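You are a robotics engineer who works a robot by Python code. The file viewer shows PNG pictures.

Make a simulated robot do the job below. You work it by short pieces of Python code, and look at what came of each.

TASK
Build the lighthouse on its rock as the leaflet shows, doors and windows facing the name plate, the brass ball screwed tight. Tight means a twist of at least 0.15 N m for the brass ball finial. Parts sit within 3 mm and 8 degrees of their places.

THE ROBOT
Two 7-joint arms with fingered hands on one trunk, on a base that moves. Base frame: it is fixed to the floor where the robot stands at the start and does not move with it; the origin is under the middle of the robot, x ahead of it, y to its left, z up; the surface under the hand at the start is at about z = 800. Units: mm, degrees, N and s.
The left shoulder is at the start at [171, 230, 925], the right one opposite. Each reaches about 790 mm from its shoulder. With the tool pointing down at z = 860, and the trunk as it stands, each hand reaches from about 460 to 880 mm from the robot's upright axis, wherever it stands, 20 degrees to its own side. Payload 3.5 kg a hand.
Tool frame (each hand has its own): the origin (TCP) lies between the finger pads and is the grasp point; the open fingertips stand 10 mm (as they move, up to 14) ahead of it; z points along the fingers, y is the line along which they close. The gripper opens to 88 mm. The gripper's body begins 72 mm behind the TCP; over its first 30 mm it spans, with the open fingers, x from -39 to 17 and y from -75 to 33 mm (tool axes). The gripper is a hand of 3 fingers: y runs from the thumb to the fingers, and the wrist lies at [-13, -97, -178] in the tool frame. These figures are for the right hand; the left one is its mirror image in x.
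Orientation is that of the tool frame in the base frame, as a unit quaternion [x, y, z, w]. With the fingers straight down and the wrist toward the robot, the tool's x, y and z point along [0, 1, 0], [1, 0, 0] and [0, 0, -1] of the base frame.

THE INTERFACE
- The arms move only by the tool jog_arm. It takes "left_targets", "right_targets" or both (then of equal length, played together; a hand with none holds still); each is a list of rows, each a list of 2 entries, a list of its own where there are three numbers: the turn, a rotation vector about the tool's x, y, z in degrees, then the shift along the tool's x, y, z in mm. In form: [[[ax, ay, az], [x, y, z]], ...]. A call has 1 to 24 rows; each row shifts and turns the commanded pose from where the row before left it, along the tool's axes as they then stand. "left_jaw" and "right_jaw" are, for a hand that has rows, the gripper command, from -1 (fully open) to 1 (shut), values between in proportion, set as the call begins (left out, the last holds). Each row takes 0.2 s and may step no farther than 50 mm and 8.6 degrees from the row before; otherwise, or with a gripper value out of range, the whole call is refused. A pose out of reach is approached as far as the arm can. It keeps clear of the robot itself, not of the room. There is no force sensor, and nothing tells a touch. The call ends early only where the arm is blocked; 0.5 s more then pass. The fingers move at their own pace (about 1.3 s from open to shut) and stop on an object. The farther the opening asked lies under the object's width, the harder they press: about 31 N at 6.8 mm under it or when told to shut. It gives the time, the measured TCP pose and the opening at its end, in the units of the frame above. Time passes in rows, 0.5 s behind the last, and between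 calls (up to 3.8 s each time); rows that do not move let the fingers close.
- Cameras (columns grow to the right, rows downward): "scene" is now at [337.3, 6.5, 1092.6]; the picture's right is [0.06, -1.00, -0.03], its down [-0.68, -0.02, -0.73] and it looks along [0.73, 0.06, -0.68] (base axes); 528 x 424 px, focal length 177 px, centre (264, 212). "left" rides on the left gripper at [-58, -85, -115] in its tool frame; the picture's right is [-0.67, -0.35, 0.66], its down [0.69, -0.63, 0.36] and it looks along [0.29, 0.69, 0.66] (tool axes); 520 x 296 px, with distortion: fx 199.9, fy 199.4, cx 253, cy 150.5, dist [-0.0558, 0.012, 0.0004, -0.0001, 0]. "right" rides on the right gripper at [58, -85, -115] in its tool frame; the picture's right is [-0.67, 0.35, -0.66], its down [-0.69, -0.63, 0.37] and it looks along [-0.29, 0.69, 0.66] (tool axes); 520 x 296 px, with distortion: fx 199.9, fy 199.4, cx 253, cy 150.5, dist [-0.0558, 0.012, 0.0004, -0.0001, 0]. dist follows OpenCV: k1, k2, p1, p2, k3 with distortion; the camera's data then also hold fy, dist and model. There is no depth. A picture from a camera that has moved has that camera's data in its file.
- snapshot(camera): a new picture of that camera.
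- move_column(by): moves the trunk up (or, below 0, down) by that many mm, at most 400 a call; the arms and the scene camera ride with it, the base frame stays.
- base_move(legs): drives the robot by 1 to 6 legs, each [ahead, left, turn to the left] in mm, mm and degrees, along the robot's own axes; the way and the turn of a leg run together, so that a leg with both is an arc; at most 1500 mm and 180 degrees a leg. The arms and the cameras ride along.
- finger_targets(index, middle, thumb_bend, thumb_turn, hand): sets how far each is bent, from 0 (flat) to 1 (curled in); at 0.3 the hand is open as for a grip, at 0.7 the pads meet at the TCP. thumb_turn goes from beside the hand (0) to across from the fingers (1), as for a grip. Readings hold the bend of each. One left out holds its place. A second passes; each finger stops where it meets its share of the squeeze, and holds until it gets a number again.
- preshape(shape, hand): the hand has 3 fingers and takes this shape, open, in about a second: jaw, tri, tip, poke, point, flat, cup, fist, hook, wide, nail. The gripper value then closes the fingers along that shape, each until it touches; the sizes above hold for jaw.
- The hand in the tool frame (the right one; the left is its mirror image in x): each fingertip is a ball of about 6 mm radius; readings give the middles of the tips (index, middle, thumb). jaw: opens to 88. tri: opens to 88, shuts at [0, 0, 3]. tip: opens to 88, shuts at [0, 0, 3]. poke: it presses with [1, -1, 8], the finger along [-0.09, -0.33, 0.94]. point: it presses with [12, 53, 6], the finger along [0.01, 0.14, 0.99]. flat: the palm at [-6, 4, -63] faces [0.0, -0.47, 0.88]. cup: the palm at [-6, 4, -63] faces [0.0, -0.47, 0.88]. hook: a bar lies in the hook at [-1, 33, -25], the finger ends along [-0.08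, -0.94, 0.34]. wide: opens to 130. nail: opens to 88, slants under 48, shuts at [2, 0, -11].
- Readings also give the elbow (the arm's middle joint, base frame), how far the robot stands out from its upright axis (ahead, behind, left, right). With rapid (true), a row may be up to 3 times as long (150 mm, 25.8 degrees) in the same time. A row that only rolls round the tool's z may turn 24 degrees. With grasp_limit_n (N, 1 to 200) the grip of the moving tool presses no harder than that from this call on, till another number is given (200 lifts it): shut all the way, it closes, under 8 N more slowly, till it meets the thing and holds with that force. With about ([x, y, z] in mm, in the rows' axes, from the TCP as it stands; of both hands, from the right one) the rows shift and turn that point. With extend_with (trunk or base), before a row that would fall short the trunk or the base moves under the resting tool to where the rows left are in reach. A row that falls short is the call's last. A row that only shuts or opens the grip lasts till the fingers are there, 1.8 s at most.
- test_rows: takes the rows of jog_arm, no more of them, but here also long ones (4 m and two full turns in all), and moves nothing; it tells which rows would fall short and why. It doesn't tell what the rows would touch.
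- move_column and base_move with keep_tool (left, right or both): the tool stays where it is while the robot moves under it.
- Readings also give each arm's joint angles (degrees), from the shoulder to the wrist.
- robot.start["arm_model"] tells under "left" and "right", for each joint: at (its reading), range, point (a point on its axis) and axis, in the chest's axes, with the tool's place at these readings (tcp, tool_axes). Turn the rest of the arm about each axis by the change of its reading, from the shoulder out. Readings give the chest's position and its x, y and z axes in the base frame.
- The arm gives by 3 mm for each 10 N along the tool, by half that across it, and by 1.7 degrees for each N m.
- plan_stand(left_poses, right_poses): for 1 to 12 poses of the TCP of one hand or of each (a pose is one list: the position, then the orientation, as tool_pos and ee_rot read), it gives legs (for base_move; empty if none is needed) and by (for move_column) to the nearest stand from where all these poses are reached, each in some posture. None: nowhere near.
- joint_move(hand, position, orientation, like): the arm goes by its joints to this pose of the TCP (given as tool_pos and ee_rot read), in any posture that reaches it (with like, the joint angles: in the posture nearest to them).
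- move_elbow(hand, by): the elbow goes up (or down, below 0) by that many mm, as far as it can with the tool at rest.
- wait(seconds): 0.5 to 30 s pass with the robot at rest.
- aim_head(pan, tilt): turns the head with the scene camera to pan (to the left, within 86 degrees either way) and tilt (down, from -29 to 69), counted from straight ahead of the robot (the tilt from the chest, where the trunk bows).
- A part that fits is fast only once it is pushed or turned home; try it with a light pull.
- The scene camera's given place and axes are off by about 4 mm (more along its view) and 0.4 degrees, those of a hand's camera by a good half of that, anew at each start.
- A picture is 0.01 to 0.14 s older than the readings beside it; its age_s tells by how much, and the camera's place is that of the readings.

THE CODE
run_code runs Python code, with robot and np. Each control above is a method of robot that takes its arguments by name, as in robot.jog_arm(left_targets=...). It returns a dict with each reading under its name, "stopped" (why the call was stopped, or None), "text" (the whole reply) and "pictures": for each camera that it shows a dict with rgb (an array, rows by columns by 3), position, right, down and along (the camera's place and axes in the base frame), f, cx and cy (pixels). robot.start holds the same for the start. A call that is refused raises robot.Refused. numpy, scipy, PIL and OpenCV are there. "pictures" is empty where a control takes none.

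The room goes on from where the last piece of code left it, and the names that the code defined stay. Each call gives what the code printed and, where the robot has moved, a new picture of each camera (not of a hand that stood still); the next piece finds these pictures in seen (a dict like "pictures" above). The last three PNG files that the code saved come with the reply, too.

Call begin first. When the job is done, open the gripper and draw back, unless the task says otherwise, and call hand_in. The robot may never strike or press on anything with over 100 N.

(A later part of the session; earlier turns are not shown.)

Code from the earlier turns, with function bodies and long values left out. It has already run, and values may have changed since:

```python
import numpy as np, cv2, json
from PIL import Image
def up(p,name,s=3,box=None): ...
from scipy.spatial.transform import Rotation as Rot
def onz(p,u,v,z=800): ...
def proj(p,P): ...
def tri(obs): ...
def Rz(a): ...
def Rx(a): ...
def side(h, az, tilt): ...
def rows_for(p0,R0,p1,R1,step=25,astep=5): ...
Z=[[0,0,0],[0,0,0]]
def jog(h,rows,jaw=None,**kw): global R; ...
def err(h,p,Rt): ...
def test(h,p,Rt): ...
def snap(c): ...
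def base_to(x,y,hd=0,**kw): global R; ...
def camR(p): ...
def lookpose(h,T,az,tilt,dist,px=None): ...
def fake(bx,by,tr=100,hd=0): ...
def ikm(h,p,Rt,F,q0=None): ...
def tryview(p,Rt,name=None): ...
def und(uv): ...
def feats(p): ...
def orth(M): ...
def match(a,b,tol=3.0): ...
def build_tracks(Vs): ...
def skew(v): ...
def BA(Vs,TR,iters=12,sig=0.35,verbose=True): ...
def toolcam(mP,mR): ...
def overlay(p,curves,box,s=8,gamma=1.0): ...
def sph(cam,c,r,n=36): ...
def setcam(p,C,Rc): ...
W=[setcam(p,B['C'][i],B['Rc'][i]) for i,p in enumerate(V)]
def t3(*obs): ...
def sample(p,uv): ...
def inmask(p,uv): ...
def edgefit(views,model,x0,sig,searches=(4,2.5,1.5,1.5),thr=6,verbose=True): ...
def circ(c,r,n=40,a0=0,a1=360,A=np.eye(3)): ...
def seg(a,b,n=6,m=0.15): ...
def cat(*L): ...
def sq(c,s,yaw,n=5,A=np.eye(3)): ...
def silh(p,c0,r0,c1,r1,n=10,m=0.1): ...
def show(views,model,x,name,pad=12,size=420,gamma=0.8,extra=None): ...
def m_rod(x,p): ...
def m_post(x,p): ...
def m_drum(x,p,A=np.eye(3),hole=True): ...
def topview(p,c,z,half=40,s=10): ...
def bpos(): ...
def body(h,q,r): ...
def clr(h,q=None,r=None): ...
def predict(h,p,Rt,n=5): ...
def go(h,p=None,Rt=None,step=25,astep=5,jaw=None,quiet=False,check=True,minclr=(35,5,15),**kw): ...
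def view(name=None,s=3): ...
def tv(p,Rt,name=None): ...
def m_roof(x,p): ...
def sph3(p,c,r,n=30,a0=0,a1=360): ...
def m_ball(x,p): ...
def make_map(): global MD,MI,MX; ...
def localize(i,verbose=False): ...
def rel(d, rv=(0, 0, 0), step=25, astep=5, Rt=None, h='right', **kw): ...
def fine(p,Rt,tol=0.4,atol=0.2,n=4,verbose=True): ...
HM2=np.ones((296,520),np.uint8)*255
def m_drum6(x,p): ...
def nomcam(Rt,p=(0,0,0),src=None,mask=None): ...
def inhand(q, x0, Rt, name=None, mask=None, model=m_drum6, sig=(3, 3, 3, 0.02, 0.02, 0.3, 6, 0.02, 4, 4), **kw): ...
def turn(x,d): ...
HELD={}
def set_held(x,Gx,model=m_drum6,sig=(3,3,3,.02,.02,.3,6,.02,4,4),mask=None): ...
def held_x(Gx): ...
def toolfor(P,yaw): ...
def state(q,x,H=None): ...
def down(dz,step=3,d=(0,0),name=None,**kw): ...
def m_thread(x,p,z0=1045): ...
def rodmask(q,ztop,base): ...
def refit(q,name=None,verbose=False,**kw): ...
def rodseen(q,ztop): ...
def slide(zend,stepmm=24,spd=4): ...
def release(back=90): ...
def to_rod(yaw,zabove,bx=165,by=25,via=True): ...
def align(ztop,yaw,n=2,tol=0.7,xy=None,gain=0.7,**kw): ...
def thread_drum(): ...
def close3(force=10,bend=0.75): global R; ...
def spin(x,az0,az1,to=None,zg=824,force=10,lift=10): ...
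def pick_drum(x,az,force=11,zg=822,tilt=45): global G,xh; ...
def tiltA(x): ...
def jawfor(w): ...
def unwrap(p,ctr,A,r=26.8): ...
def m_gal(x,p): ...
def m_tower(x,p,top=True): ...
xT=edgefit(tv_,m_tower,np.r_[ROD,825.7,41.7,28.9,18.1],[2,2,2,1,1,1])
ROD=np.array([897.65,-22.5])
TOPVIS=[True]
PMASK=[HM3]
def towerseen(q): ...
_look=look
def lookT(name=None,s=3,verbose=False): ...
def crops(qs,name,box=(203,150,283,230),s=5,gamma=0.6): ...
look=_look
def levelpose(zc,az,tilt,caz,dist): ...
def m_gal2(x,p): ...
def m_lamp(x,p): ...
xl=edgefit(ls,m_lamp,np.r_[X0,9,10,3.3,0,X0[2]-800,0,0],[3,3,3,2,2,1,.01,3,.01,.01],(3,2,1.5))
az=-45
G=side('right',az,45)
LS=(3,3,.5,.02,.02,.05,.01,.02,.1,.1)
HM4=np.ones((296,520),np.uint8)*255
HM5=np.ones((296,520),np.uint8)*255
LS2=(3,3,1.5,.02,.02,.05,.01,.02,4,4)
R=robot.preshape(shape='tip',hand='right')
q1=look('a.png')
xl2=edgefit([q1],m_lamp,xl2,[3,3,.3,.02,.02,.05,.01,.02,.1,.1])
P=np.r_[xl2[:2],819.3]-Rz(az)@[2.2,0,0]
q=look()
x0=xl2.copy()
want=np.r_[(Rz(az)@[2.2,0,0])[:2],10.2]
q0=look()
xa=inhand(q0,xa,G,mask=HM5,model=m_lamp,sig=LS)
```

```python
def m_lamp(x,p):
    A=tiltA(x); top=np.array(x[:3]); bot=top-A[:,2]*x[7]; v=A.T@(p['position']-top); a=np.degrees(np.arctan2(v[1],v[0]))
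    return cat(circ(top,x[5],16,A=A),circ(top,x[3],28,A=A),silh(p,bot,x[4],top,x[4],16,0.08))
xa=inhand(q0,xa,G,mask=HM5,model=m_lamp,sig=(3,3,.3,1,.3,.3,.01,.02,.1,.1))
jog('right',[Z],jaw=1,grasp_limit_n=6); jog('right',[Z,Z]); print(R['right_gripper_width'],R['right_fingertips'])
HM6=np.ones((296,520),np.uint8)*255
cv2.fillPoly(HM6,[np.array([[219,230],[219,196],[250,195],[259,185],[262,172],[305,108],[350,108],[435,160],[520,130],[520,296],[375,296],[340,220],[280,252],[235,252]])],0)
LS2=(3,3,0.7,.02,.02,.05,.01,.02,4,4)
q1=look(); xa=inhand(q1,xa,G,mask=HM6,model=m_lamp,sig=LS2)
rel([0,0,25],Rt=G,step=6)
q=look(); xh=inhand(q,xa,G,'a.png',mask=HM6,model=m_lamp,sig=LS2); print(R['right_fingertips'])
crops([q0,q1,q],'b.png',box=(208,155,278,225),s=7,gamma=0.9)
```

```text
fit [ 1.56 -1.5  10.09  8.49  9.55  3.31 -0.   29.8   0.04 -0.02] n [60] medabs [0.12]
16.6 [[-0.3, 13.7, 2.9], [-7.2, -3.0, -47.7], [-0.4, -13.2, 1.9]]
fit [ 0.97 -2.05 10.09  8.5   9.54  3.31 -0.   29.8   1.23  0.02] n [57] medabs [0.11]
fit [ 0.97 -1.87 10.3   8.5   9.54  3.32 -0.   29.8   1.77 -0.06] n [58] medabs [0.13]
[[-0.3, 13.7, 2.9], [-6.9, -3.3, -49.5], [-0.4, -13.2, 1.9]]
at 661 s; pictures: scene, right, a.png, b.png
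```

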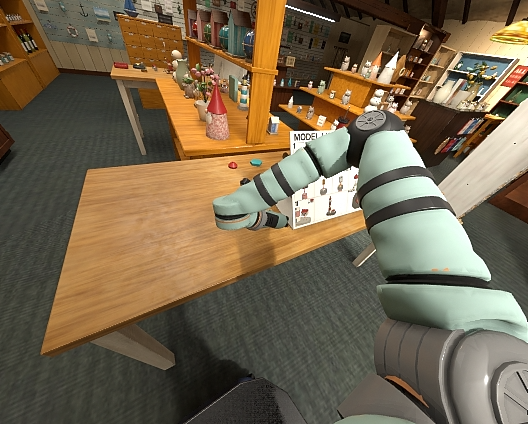

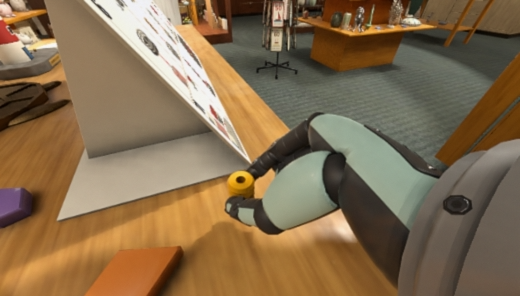

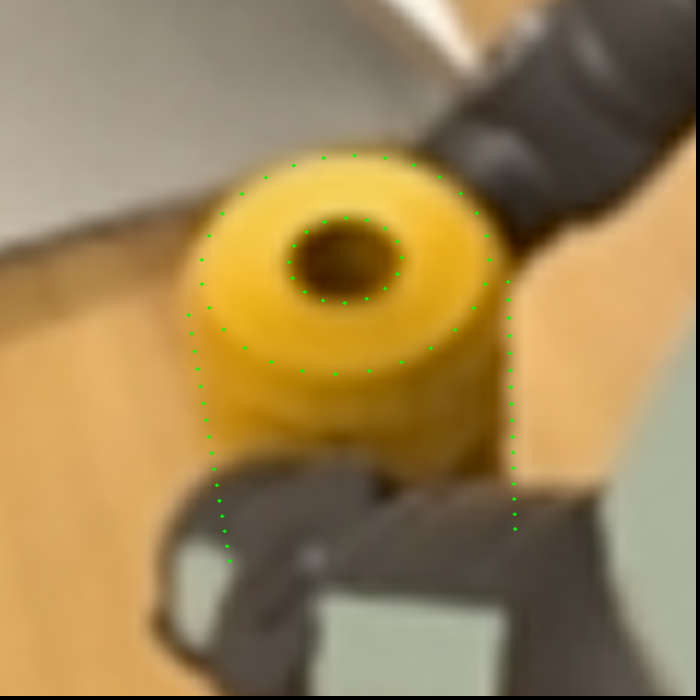

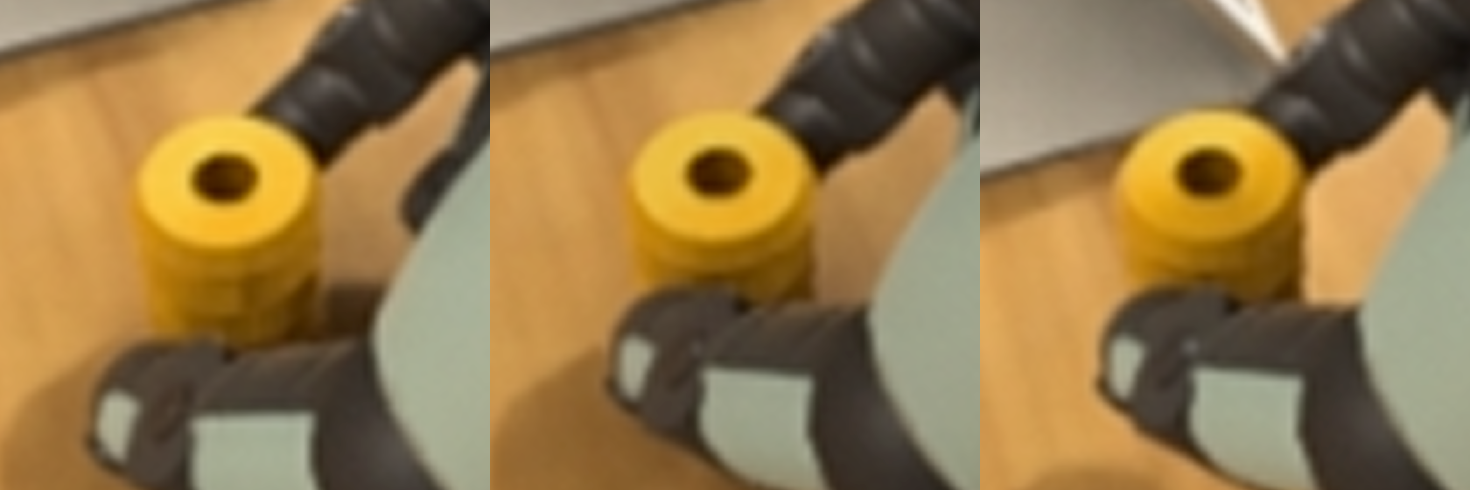

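```python
set_held(xh,G,m_lamp,(1.5,1.5,0.4,.02,.02,.05,.01,.02,1.5,1.5),HM6)
YL=0+(22-az)
rel([0,90,40],Rt=G,step=15)
go('right',[570,720,1000],side('right',-10,45),quiet=True)
go('right',bpos()+[600,-170,1170],side('right',22,45),quiet=True)
q=look(); x=refit(q,verbose=True)
base_to(110,900); base_to(110,30); base_to(163,25); R=robot.wait(seconds=0.5); robot.aim_head(pan=-5,tilt=10)
q=look(); x=refit(q,verbose=True)
TOPVIS[0]=False
HMT=HM2.copy(); cv2.circle(HMT,(243,190),22,0,-1); PMASK[0]=HMT
def towerseen(q,zcover=(993,1015,29)):
    qq=dict(q); m=PMASK[0].copy()
    pts=np.vstack([proj(q,circ(np.r_[ROD,z],zcover[2],24)[0]) for z in zcover[:2]]); cv2.fillConvexPoly(m,cv2.convexHull(pts.round().astype(np.int32)),0); qq['mask']=m
    return edgefit([qq],lambda x,p:m_tower(x,p,False),xT,[1,1,.01,.01,.01,.01],(2,1.5,1),verbose=False)[:2]-ROD
p,Rt=toolfor(np.r_[ROD,1112],YL)
go('right',p+[-40,-30,10],Rt,quiet=True); go('right',p,Rt)
look=lookT
q,x=align(1105,YL,n=3,tol=0.5); print(q['toff'])
refit(q,'a.png'); up(snap('scene'),'b.png',10,(225,165,295,245)); show([q],lambda x,p:m_tower(x,p,False),xT,'c.png',size=700)
```

```text
fit [ 1.49  1.56 10.86  8.51  9.55  3.32 67.14 29.8   0.22  0.95] n [58] medabs [0.1]
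base [113.3, 905.6, -0.0] stopped None dt 1.6
base [107.0, 25.2, -0.4] stopped None dt 4.8
base [161.9, 27.4, -0.1] stopped None dt 1.5
fit [ 0.61  2.47 11.15  8.51  9.56  3.32 67.69 29.8  -0.68  0.8 ] n [54] medabs [0.11]
right at [ 895.8  -23.4 1097.1] err [-1.37  1.43 -3.72] [-0.0, 0.2, -0.1] w 14.6 clr [144.  85. 190.] J [140, 35, -105, 66, -132, 91, -62]
v233 top [-0.37  0.96] bot [-0.6   1.47] ztop 1109.9 yaw 66.9 tilt [0.98 0.45] | hand c [ 9.57 -1.96 -7.16] tcp [ 896.53  -23.83 1098.06]
v234 top [0.72 0.23] bot [0.55 0.51] ztop 1105.2 yaw 67.4 tilt [0.55 0.34] | hand c [ 9.68 -2.14 -7.36] tcp [ 897.88  -24.83 1093.1 ]
v235 top [-0.76 -0.31] bot [-0.75 -0.34] ztop 1105.6 yaw 67.0 tilt [-0.05 -0.03] | hand c [ 9.75 -2.25 -7.52] tcp [ 896.54  -25.56 1093.44]
v236 top [0.72 0.14] bot [0.65 0.12] ztop 1106.1 yaw 67.0 tilt [-0.04  0.13] | hand c [ 9.82 -2.37 -7.66] tcp [ 898.1   -25.21 1093.73]
[-0.04 -0.3 ]
at 682 s; pictures: scene, right, left, a.png, b.png, c.png
```

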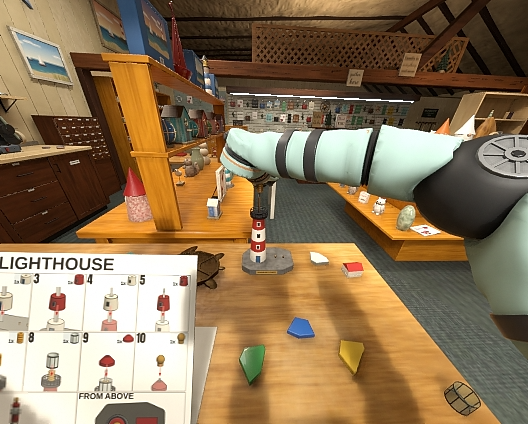

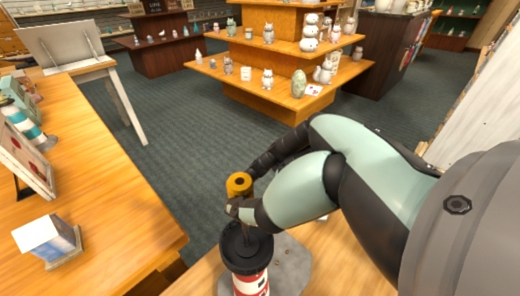

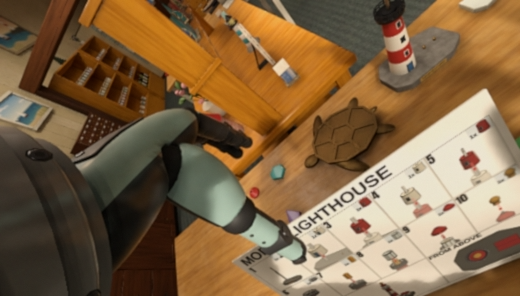

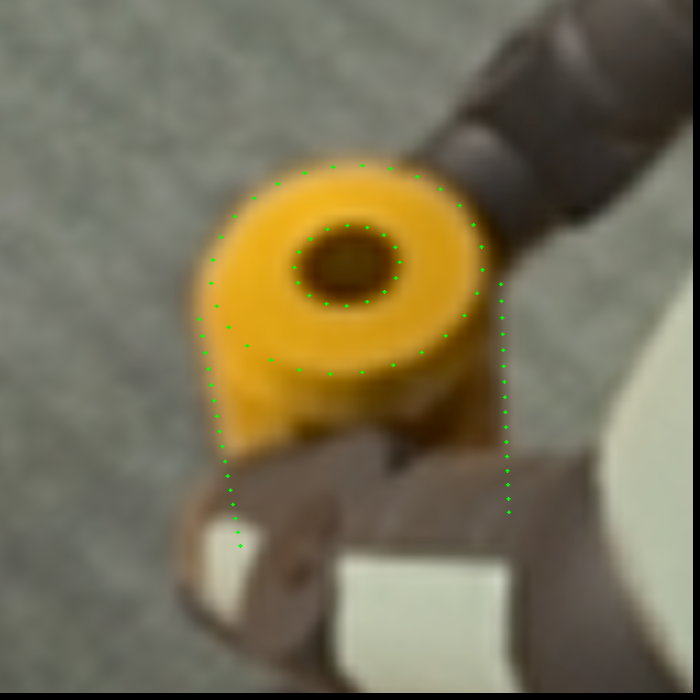

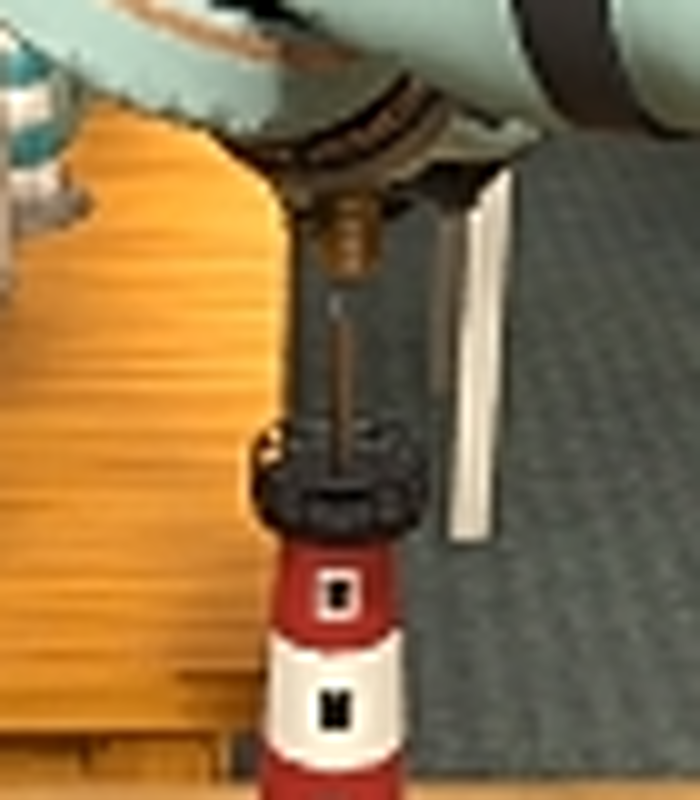

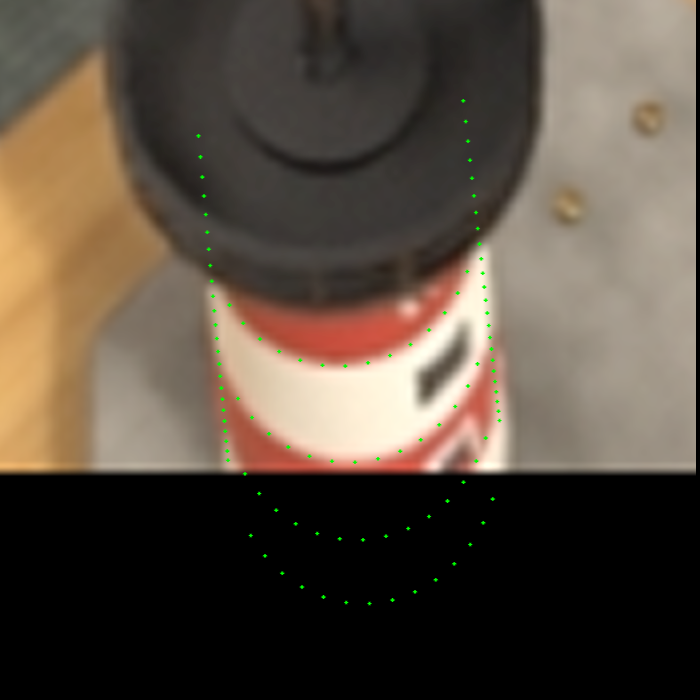

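```python
def anchor(x,Gx,sig):
    set_held(x,Gx,HELD['model'],sig,HELD['mask']); HELD['c0']=HELD['c'].copy(); HELD['A0']=HELD['A'].copy()
def refit(q,name=None,verbose=False,**kw):
    last=held_x(q['tR'])
    HELD['c'],HELD['A']=HELD['c0'].copy(),HELD['A0'].copy(); x0=held_x(q['tR'])
    base=HM2 if HELD['mask'] is None else HELD['mask']; top=q['tp']+x0[:3]
    m=rodmask(q,top[2],base) if np.linalg.norm(top[:2]-ROD)<6 and top[2]<1071 else base
    x=inhand(q,x0,q['tR'],name,mask=m,model=HELD['model'],sig=HELD['sig'],verbose=verbose,**kw); set_held(x,q['tR'],HELD['model'],HELD['sig'],HELD['mask']); return x
xa0=xh.copy(); xa0[2]=10.1; xa0[8:]=[1.2,0]
anchor(xa0,G,(1.5,1.5,0.03,.02,.02,.05,.01,.02,1.0,1.0)); print(HELD['c0'],R['right_fingertips'])
q=look(); x=refit(q,'a.png',verbose=True); state(q,x)
def scenefit(name='b.png',extra=None,box=None):
    ims=[snap('scene') for _ in range(3)]; s=dict(ims[0]); s['rgb']=np.mean([i['rgb'] for i in ims],0).astype(np.uint8)
    # shift the scene camera's picture so that the tower fits
    o=edgefit([s],lambda x,p:m_tower(x,p,False),xT,[.01,8,8,.01,.01,.01],(3,2,1),verbose=False); s['position']=s['position']-np.r_[0,o[1]-ROD[1],o[2]-xT[2]]
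    uv=proj(s,np.r_[ROD,1060])[0]; cur=[(proj(s,silh(s,np.r_[ROD,1010],3,np.r_[ROD,1069],3,12,0)[0]),(0,255,0))]
    if extra is not None: cur.append((proj(s,extra(s)),(255,0,255)))
    b=(uv[0]-18,uv[1]-24,uv[0]+18,uv[1]+24); b=tuple(np.round(b))
    Image.fromarray(np.hstack([overlay(s,[],b,18,0.6),overlay(s,cur,b,18,0.6)])).save(name); return s
def lampsil(q,x): return lambda s: silh(s,q['tp']+x[:3]-tiltA(x)[:,2]*x[7],9.5,q['tp']+x[:3],9.5,10,0)[0]
s=scenefit(extra=lampsil(q,x))
```

```text
[ 8.56  0.64 -5.73] [[-0.2, 13.3, 3.7], [-7.1, -1.8, -50.6], [-0.1, -13.1, 4.0]]
fit [ 1.66  1.6  10.15  8.51  9.59  3.33 67.   29.8  -0.28 -0.93] n [56] medabs [0.13]
v237 top [ 2.07 -1.14] bot [ 2.55 -1.29] ztop 1104.0 yaw 67.0 tilt [-0.28 -0.93] | hand c [ 8.79 -0.72 -5.52] tcp [ 898.05  -25.25 1093.83]
at 682 s; pictures: a.png, b.png
```

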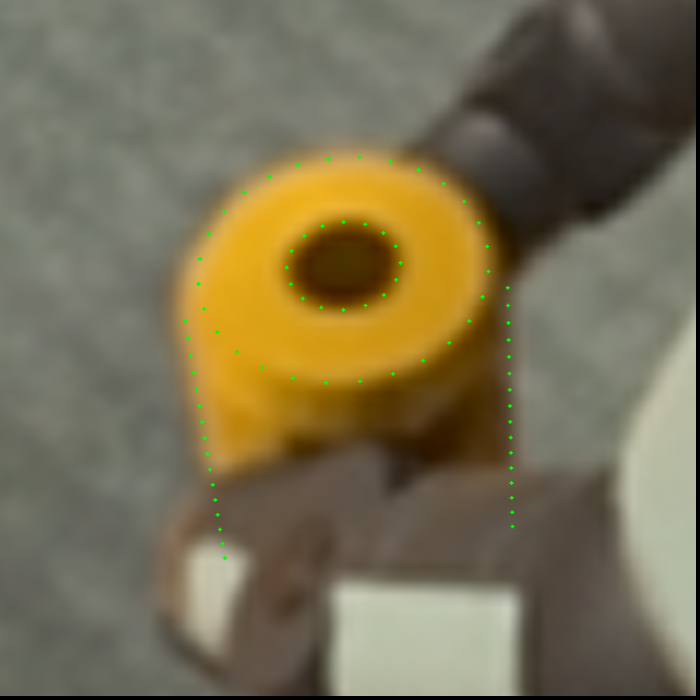

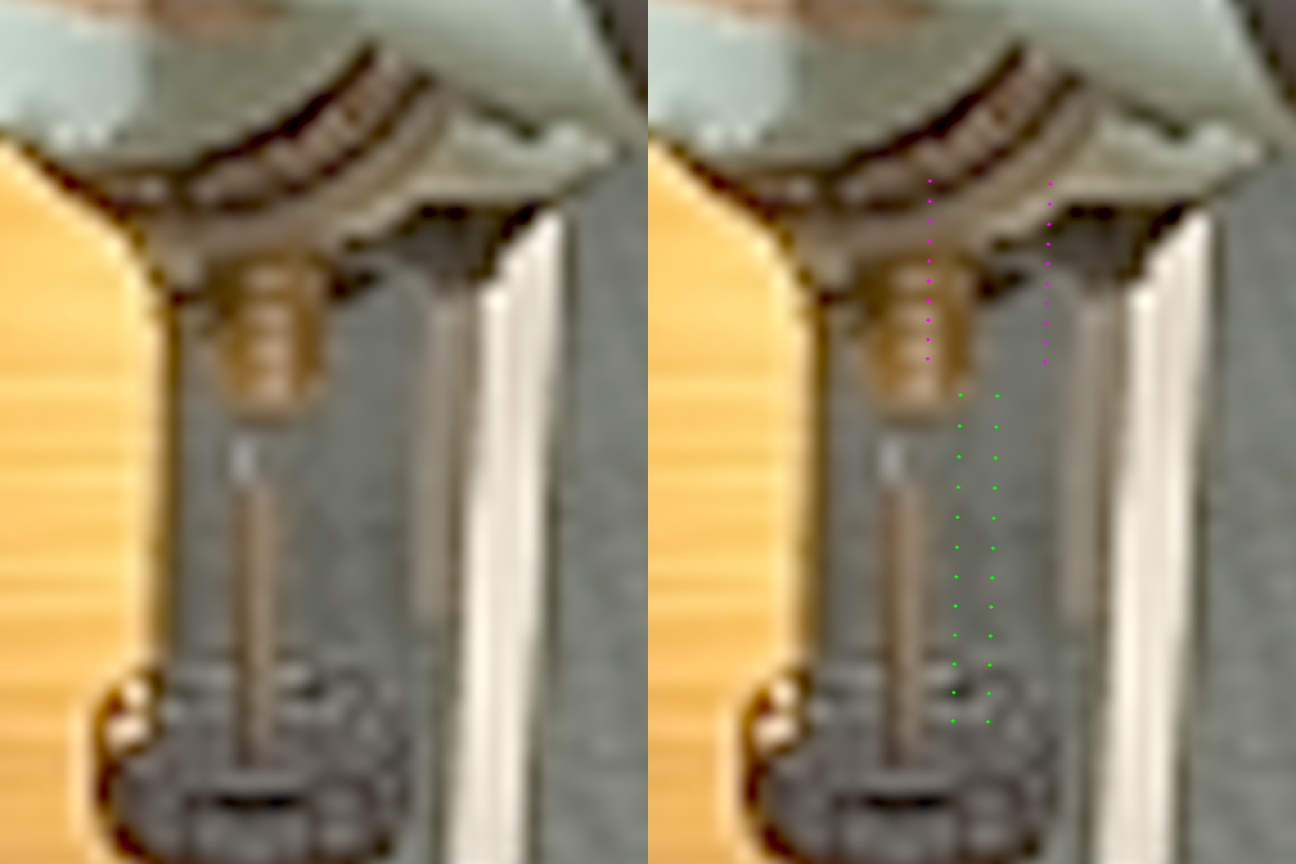

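```python
SOFF=np.array([0,11.,-6.5])
def scenefit(name='b.png',extra=None,zc=1060):
    ims=[snap('scene') for _ in range(3)]; s=dict(ims[0]); s['rgb']=np.mean([i['rgb'] for i in ims],0).astype(np.uint8)
    s['position']=s['position']-SOFF
    def mt(x,p):
        P,T=m_tower(x,p,False); k=P[:,2]<975; return P[k],T[k]
    o=edgefit([s],mt,xT,[.01,8,8,.01,.01,.01],(3,2,1),verbose=False); s['position']=s['position']-np.r_[0,o[1]-ROD[1],o[2]-xT[2]]
    uv=proj(s,np.r_[ROD,zc])[0]; cur=[(proj(s,silh(s,np.r_[ROD,1010],3,np.r_[ROD,1069],3,12,0)[0]),(0,255,0))]
    if extra is not None: cur.append((proj(s,extra(s)),(255,0,255)))
    b=(uv[0]-18,uv[1]-24,uv[0]+18,uv[1]+24); b=tuple(np.round(b))
    Image.fromarray(np.hstack([overlay(s,[],b,16,0.6),overlay(s,cur,b,16,0.6)])).save(name); return s
rel([-2.0,1.1,0],Rt=q['tR'],step=2)
q=look(); x=refit(q); state(q,x)
q,x=down(2,2)
s=scenefit(extra=lampsil(q,x))
```

```text
v238 top [-0.09 -1.51] bot [ 0.69 -1.01] ztop 1104.1 yaw 67.0 tilt [ 0.96 -1.5 ] | hand c [ 9.01  0.31 -5.27] tcp [ 895.22  -24.78 1093.96]
v239 top [ 0.58 -1.17] bot [ 1.32 -0.67] ztop 1102.1 yaw 67.0 tilt [ 0.96 -1.43] | hand c [ 9.02  0.35 -5.26] tcp [ 895.85  -24.41 1091.99]
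Traceback (most recent call last):
  File "code100", line 16, in <module>
    s=scenefit(extra=lampsil(q,x))
  File "code100", line 8, in scenefit
    o=edgefit([s],mt,xT,[.01,8,8,.01,.01,.01],(3,2,1),verbose=False); s['position']=s['position']-np.r_[0,o[1]-ROD[1],o[2]-xT[2]]
  File "code26", line 24, in edgefit
    s_=least_squares(f,x,loss='soft_l1',x_scale=np.minimum(sig,1)); x=s_.x
  File "code26", line 23, in f
    def f(x): return np.concatenate([((proj(p,model(x,p)[0])-e)*nn).sum(1)*w/0.3 for p,(e,nn,w) in zip(views,data)]+[(x-x0)/sig])
                                       ~~~~~~~~~~~~~~~~~~~~~^~
ValueError: operands could not be broadcast together with shapes (96,2) (98,2)
at 683 s; pictures: scene
```

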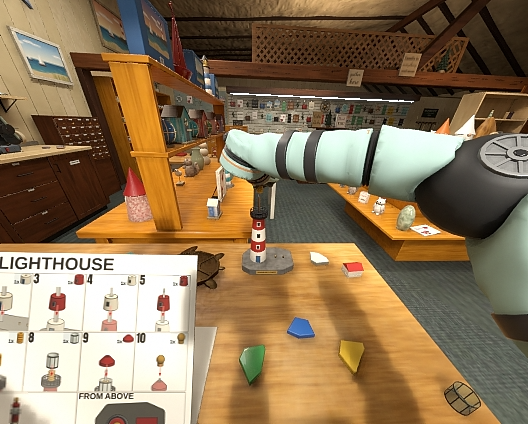

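```python
def scenefit(name='b.png',extra=None,zc=1060):
    ims=[snap('scene') for _ in range(3)]; s=dict(ims[0]); s['rgb']=np.mean([i['rgb'] for i in ims],0).astype(np.uint8)
    s['position']=s['position']-SOFF
    k=m_tower(xT,s,False)[0][:,2]<975
    def mt(x,p):
        P,T=m_tower(x,p,False); return P[k],T[k]
    o=edgefit([s],mt,xT,[.01,8,8,.01,.01,.01],(3,2,1),verbose=False); s['position']=s['position']-np.r_[0,o[1]-ROD[1],o[2]-xT[2]]
    uv=proj(s,np.r_[ROD,zc])[0]; cur=[(proj(s,silh(s,np.r_[ROD,1010],3,np.r_[ROD,1069],3,12,0)[0]),(0,255,0))]
    if extra is not None: cur.append((proj(s,extra(s)),(255,0,255)))
    b=(uv[0]-18,uv[1]-24,uv[0]+18,uv[1]+24); b=tuple(np.round(b))
    Image.fromarray(np.hstack([overlay(s,[],b,14,0.6),overlay(s,cur,b,14,0.6)])).save(name); return s
rel([-0.5,0.9,0],(-0.7,1.0,0),Rt=q['tR'],step=2)
q=look(); x=refit(q); state(q,x); qs=[q]
c0=HELD['c'].copy(); ref=proj(nomcam(np.eye(3),src=q),c0)[0]
def shiftpx(): return proj(nomcam(np.eye(3),src=W[-1]),HELD['c'])[0]-ref
for dz in (3,3,3):
    q,x=down(dz,1.5); qs.append(q); print('   px shift',shiftpx())
    if np.linalg.norm(shiftpx())>2.0: print('moved in hand'); break
crops(qs,'a.png',box=(208,160,278,240),s=5,gamma=0.8); s=scenefit(extra=lampsil(q,x))
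```

```text
v240 top [0.21 0.44] bot [0.25 0.78] ztop 1100.6 yaw 67.0 tilt [ 0.64 -0.07] | hand c [ 9.03  0.35 -5.27] tcp [ 895.29  -22.88 1090.52]
v241 top [0.55 0.4 ] bot [0.57 0.63] ztop 1098.7 yaw 67.0 tilt [ 0.43 -0.05] | hand c [ 9.04  0.35 -5.26] tcp [ 895.61  -22.93 1088.58]
   px shift [-0.03 -0.  ]
v242 top [0.13 0.27] bot [0.03 0.51] ztop 1096.1 yaw 67.0 tilt [0.47 0.19] | hand c [ 9.02  0.3  -5.28] tcp [ 895.24  -23.1  1085.97]
   px shift [-0.02  0.05]
v243 top [0.49 0.56] bot [0.39 0.5 ] ztop 1093.0 yaw 67.0 tilt [-0.12  0.18] | hand c [ 8.86  0.04 -5.45] tcp [ 895.91  -22.96 1082.88]
   px shift [0.14 0.41]
at 686 s; pictures: scene, right, a.png, b.png
```

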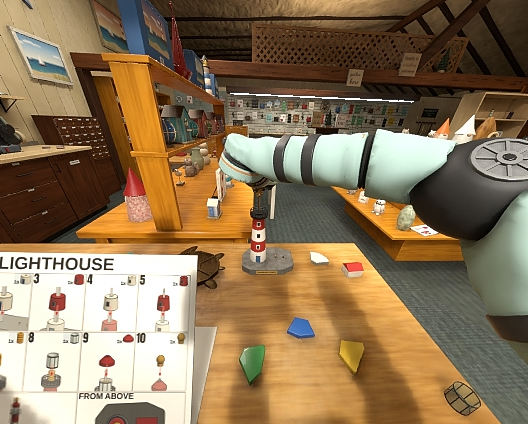

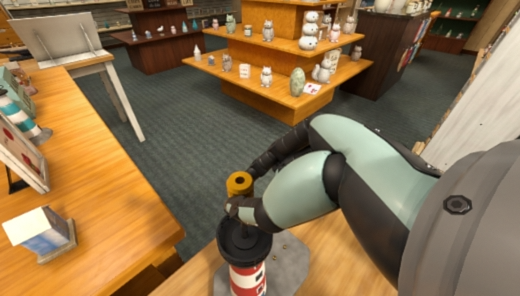

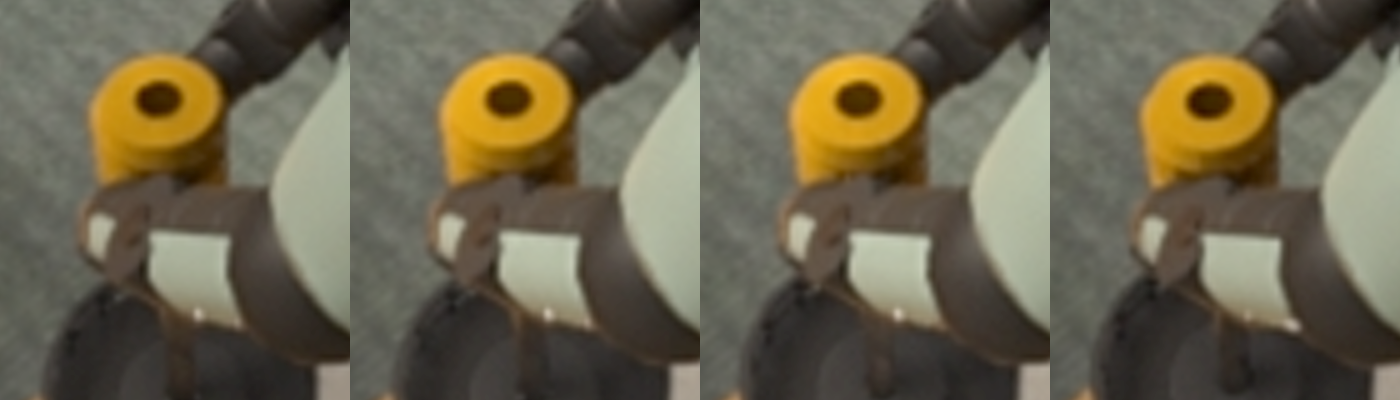

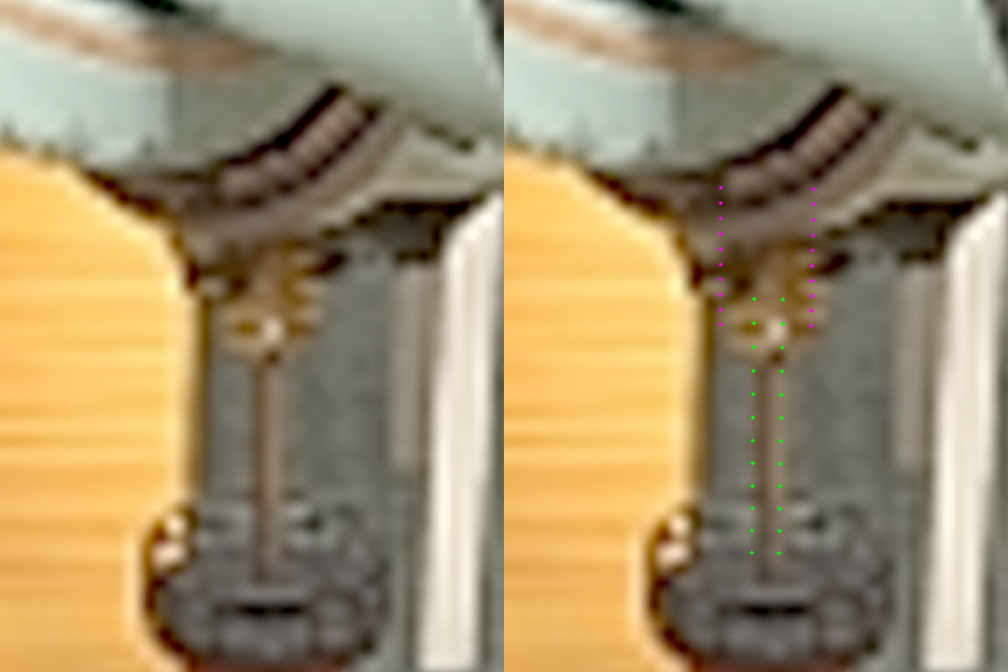

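```python
qs=[]
ok=True
for dz,d in ((10,(-0.3,-0.4)),(15,(0,0)),(15,(0,0)),(10,(0,0))):
    q,x=down(dz,3,d=d); qs.append(q); print('   px shift',shiftpx())
    if np.linalg.norm(shiftpx())>2.5: ok=False; print('moved in hand'); break
if ok:
    q,x=down(q['tp'][2]+x[2]-1036.0,1.5); qs.append(q); print('   px shift',shiftpx())
    jog('right',[Z,Z],jaw=jawfor(32),grasp_limit_n=200); print(R['right_gripper_width'],R['right_fingertips'])
    qs.append(look())
    jog('right',[[[0,0,0],[0,0,-8]]]*8); q=look('b.png')
    print(edgefit([dict(q,mask=HM4)],m_lamp,np.r_[ROD,1036,xl[3:]],[.4,.4,3,.02,.02,.05,.01,.02,.1,.1]))
crops(qs,'a.png',box=(208,140,288,240),s=5,gamma=0.8)
```

```text
v244 top [-0.71 -0.73] bot [-0.31 -0.35] ztop 1083.4 yaw 67.0 tilt [ 0.73 -0.78] | hand c [ 8.69  0.09 -5.61] tcp [ 894.91  -24.1  1073.25]
   px shift [0.48 0.44]
v245 top [-0.62 -0.11] bot [-0.58 -0.03] ztop 1068.3 yaw 67.0 tilt [ 0.15 -0.09] | hand c [ 8.92 -0.05 -5.39] tcp [ 894.76  -23.74 1058.15]
   px shift [-0.02  0.47]
v246 top [ 0.01 -0.97] bot [-0.05 -0.7 ] ztop 1053.2 yaw 67.0 tilt [0.52 0.1 ] | hand c [ 8.71  0.02 -5.59] tcp [ 895.64  -24.44 1043.06]
   px shift [0.4  0.51]
v247 top [ 0.04 -1.02] bot [-0.38 -0.93] ztop 1042.6 yaw 67.0 tilt [0.17 0.8 ] | hand c [ 8.87 -0.14 -5.44] tcp [ 895.53  -24.71 1032.49]
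   px shift [0.03 0.59]
v248 top [-0.2  -0.85] bot [-0.38 -0.75] ztop 1036.5 yaw 67.0 tilt [0.19 0.35] | hand c [ 8.58 -0.03 -5.72] tcp [ 895.61  -24.29 1026.36]
   px shift [0.61 0.63]
33.0 [[0.4, 21.5, 3.4], [-7.2, -3.8, -40.9], [0.4, -22.0, 2.4]]
fit [ 895.04  -21.81 1040.31    8.6     9.61    3.3     0.     29.8     0.01    0.03] n [73] medabs [0.14]
[ 895.04  -21.81 1040.31    8.6     9.61    3.3     0.     29.8     0.01    0.03]
at 696 s; pictures: scene, right, b.png, a.png
```

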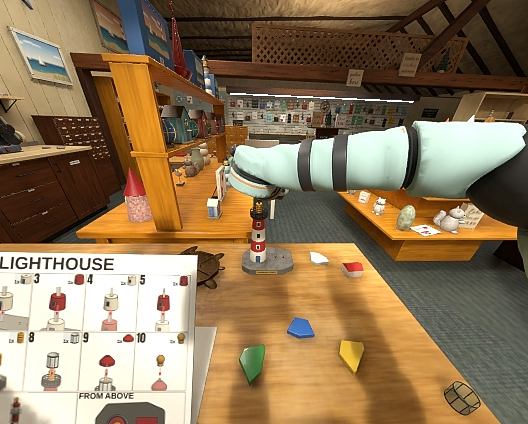

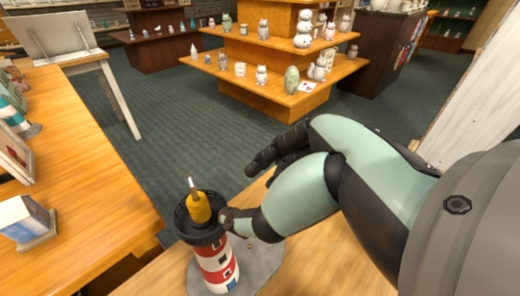

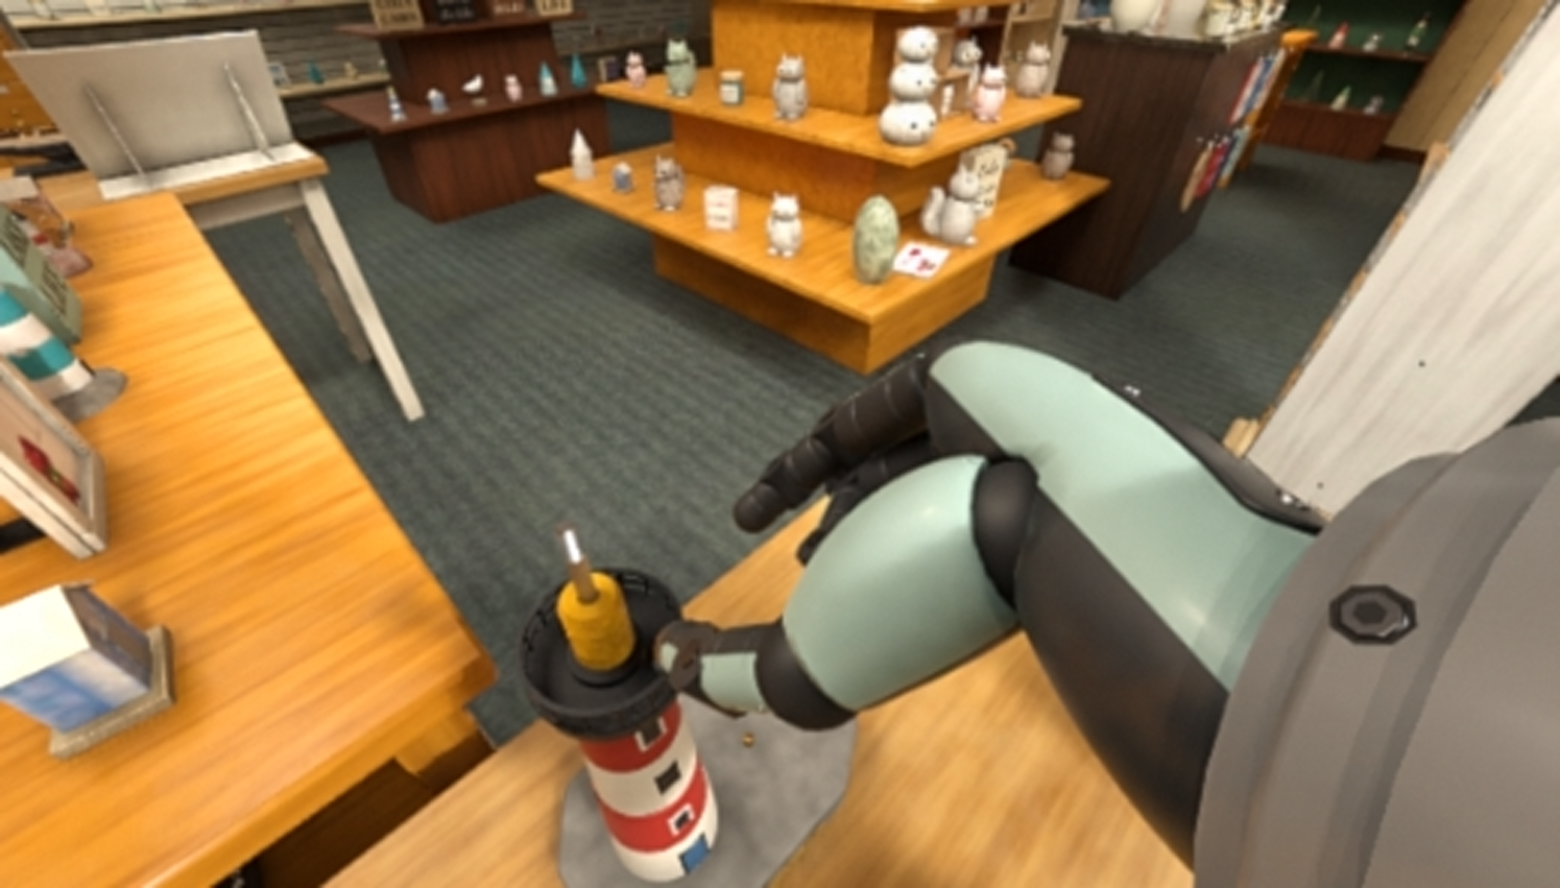

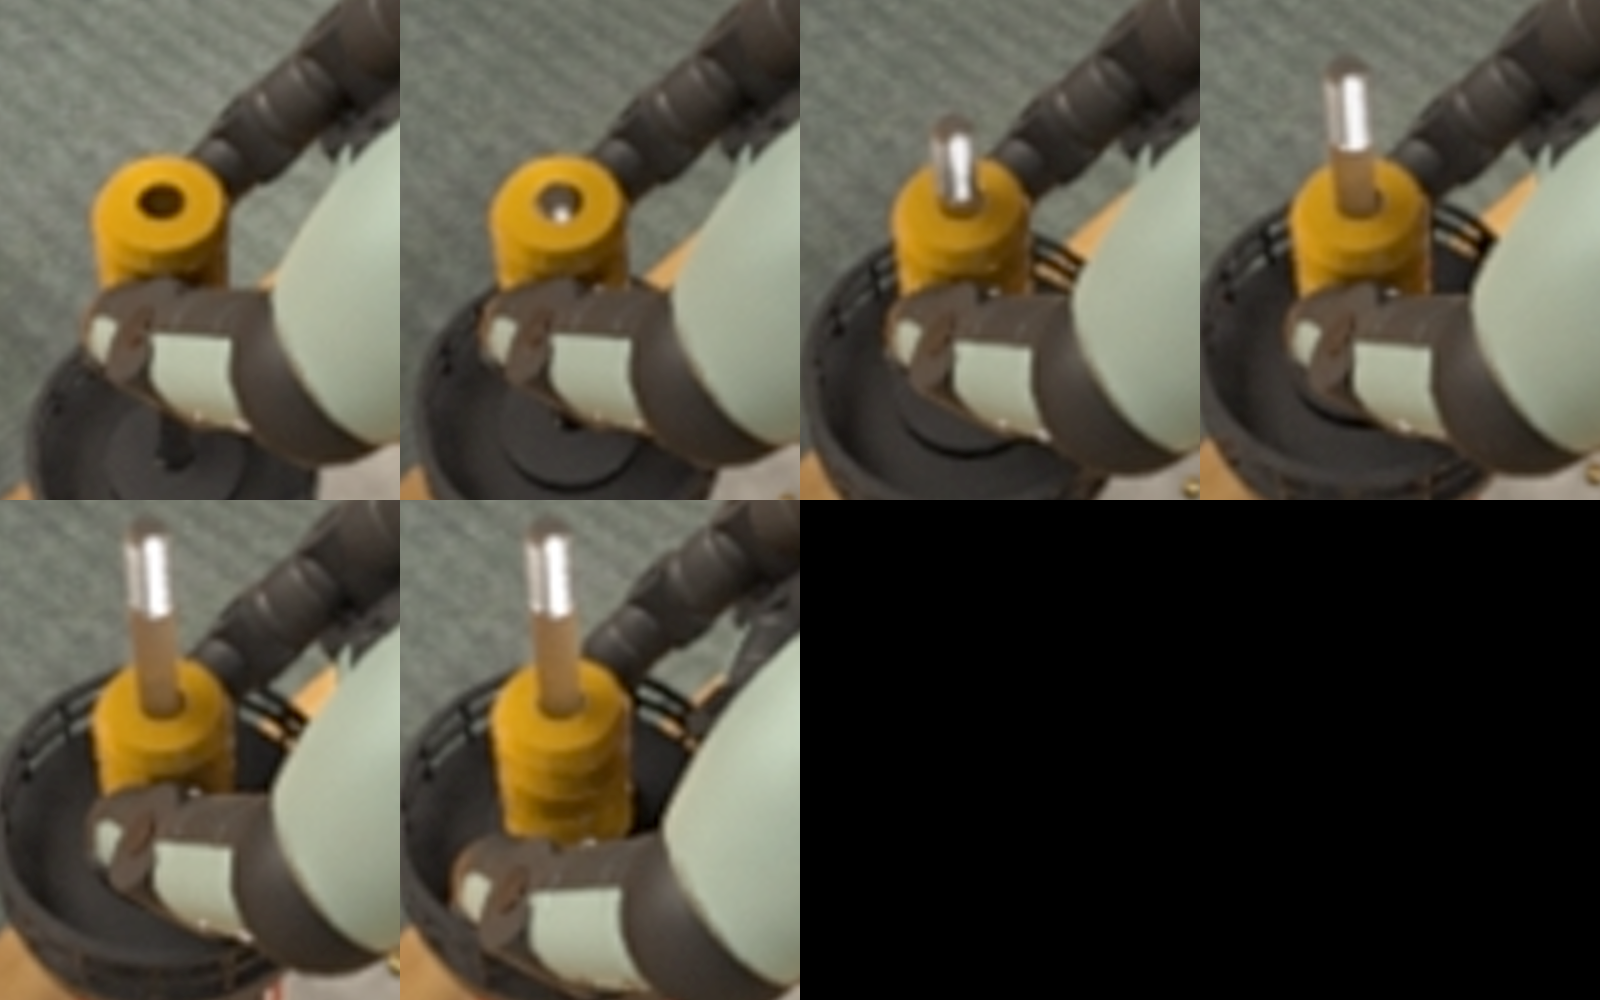

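```python
look=_look
go('right',[760,-120,1080],side('right',20,50),quiet=True)
base_to(-80,-230); R=robot.wait(seconds=0.5); robot.aim_head(pan=-15,tilt=30)
c=tri([(q3,*(np.array([657,150])/3)) for q3 in [W[83]]]+[(W[82],678/3,347/3)]); print(c)
zs=[]
go('right',[480,-330,900],side('right',0,45)); zs.append(look('a.png'))
go('right',[470,-355,860],side('right',10,45)); zs.append(look('b.png'))
go('right',[490,-350,880],side('right',0,90)); zs.append(look())
ims=[overlay(q,[],tuple(np.r_[proj(q,[508,-372,818])[0]-35,proj(q,[508,-372,818])[0]+35].round()),8,0.9) for q in zs]
Image.fromarray(np.hstack([i[:550,:550] for i in ims])).save('c.png')
```

```text
base [-76.0, -233.4, 0.1] stopped None dt 2.9
(array([ 504.36, -378.68,  814.77]), array([0.04, 0.04]))
right at [ 479.8 -330.2  900.4] err [-0.2 -0.2  0.4] [-0.5, -0.2, 0.0] w 32.8 clr [343. 485. 124.] J [136, 34, -115, 111, -142, 117, -14]
right at [ 470.7 -354.7  860. ] err [0.7 0.3 0. ] [0.3, 0.2, -0.2] w 32.8 clr [378. 520.  84.] J [132, 39, -119, 121, -152, 110, -8]
right at [ 489.5 -350.7  879.1] err [-0.5 -0.7 -0.9] [0.1, 0.0, -0.1] w 32.8 clr [325. 396. 138.] J [132, 34, -116, 82, -111, 117, -67]
at 707 s; pictures: scene, right, left, a.png, b.png, c.png
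```

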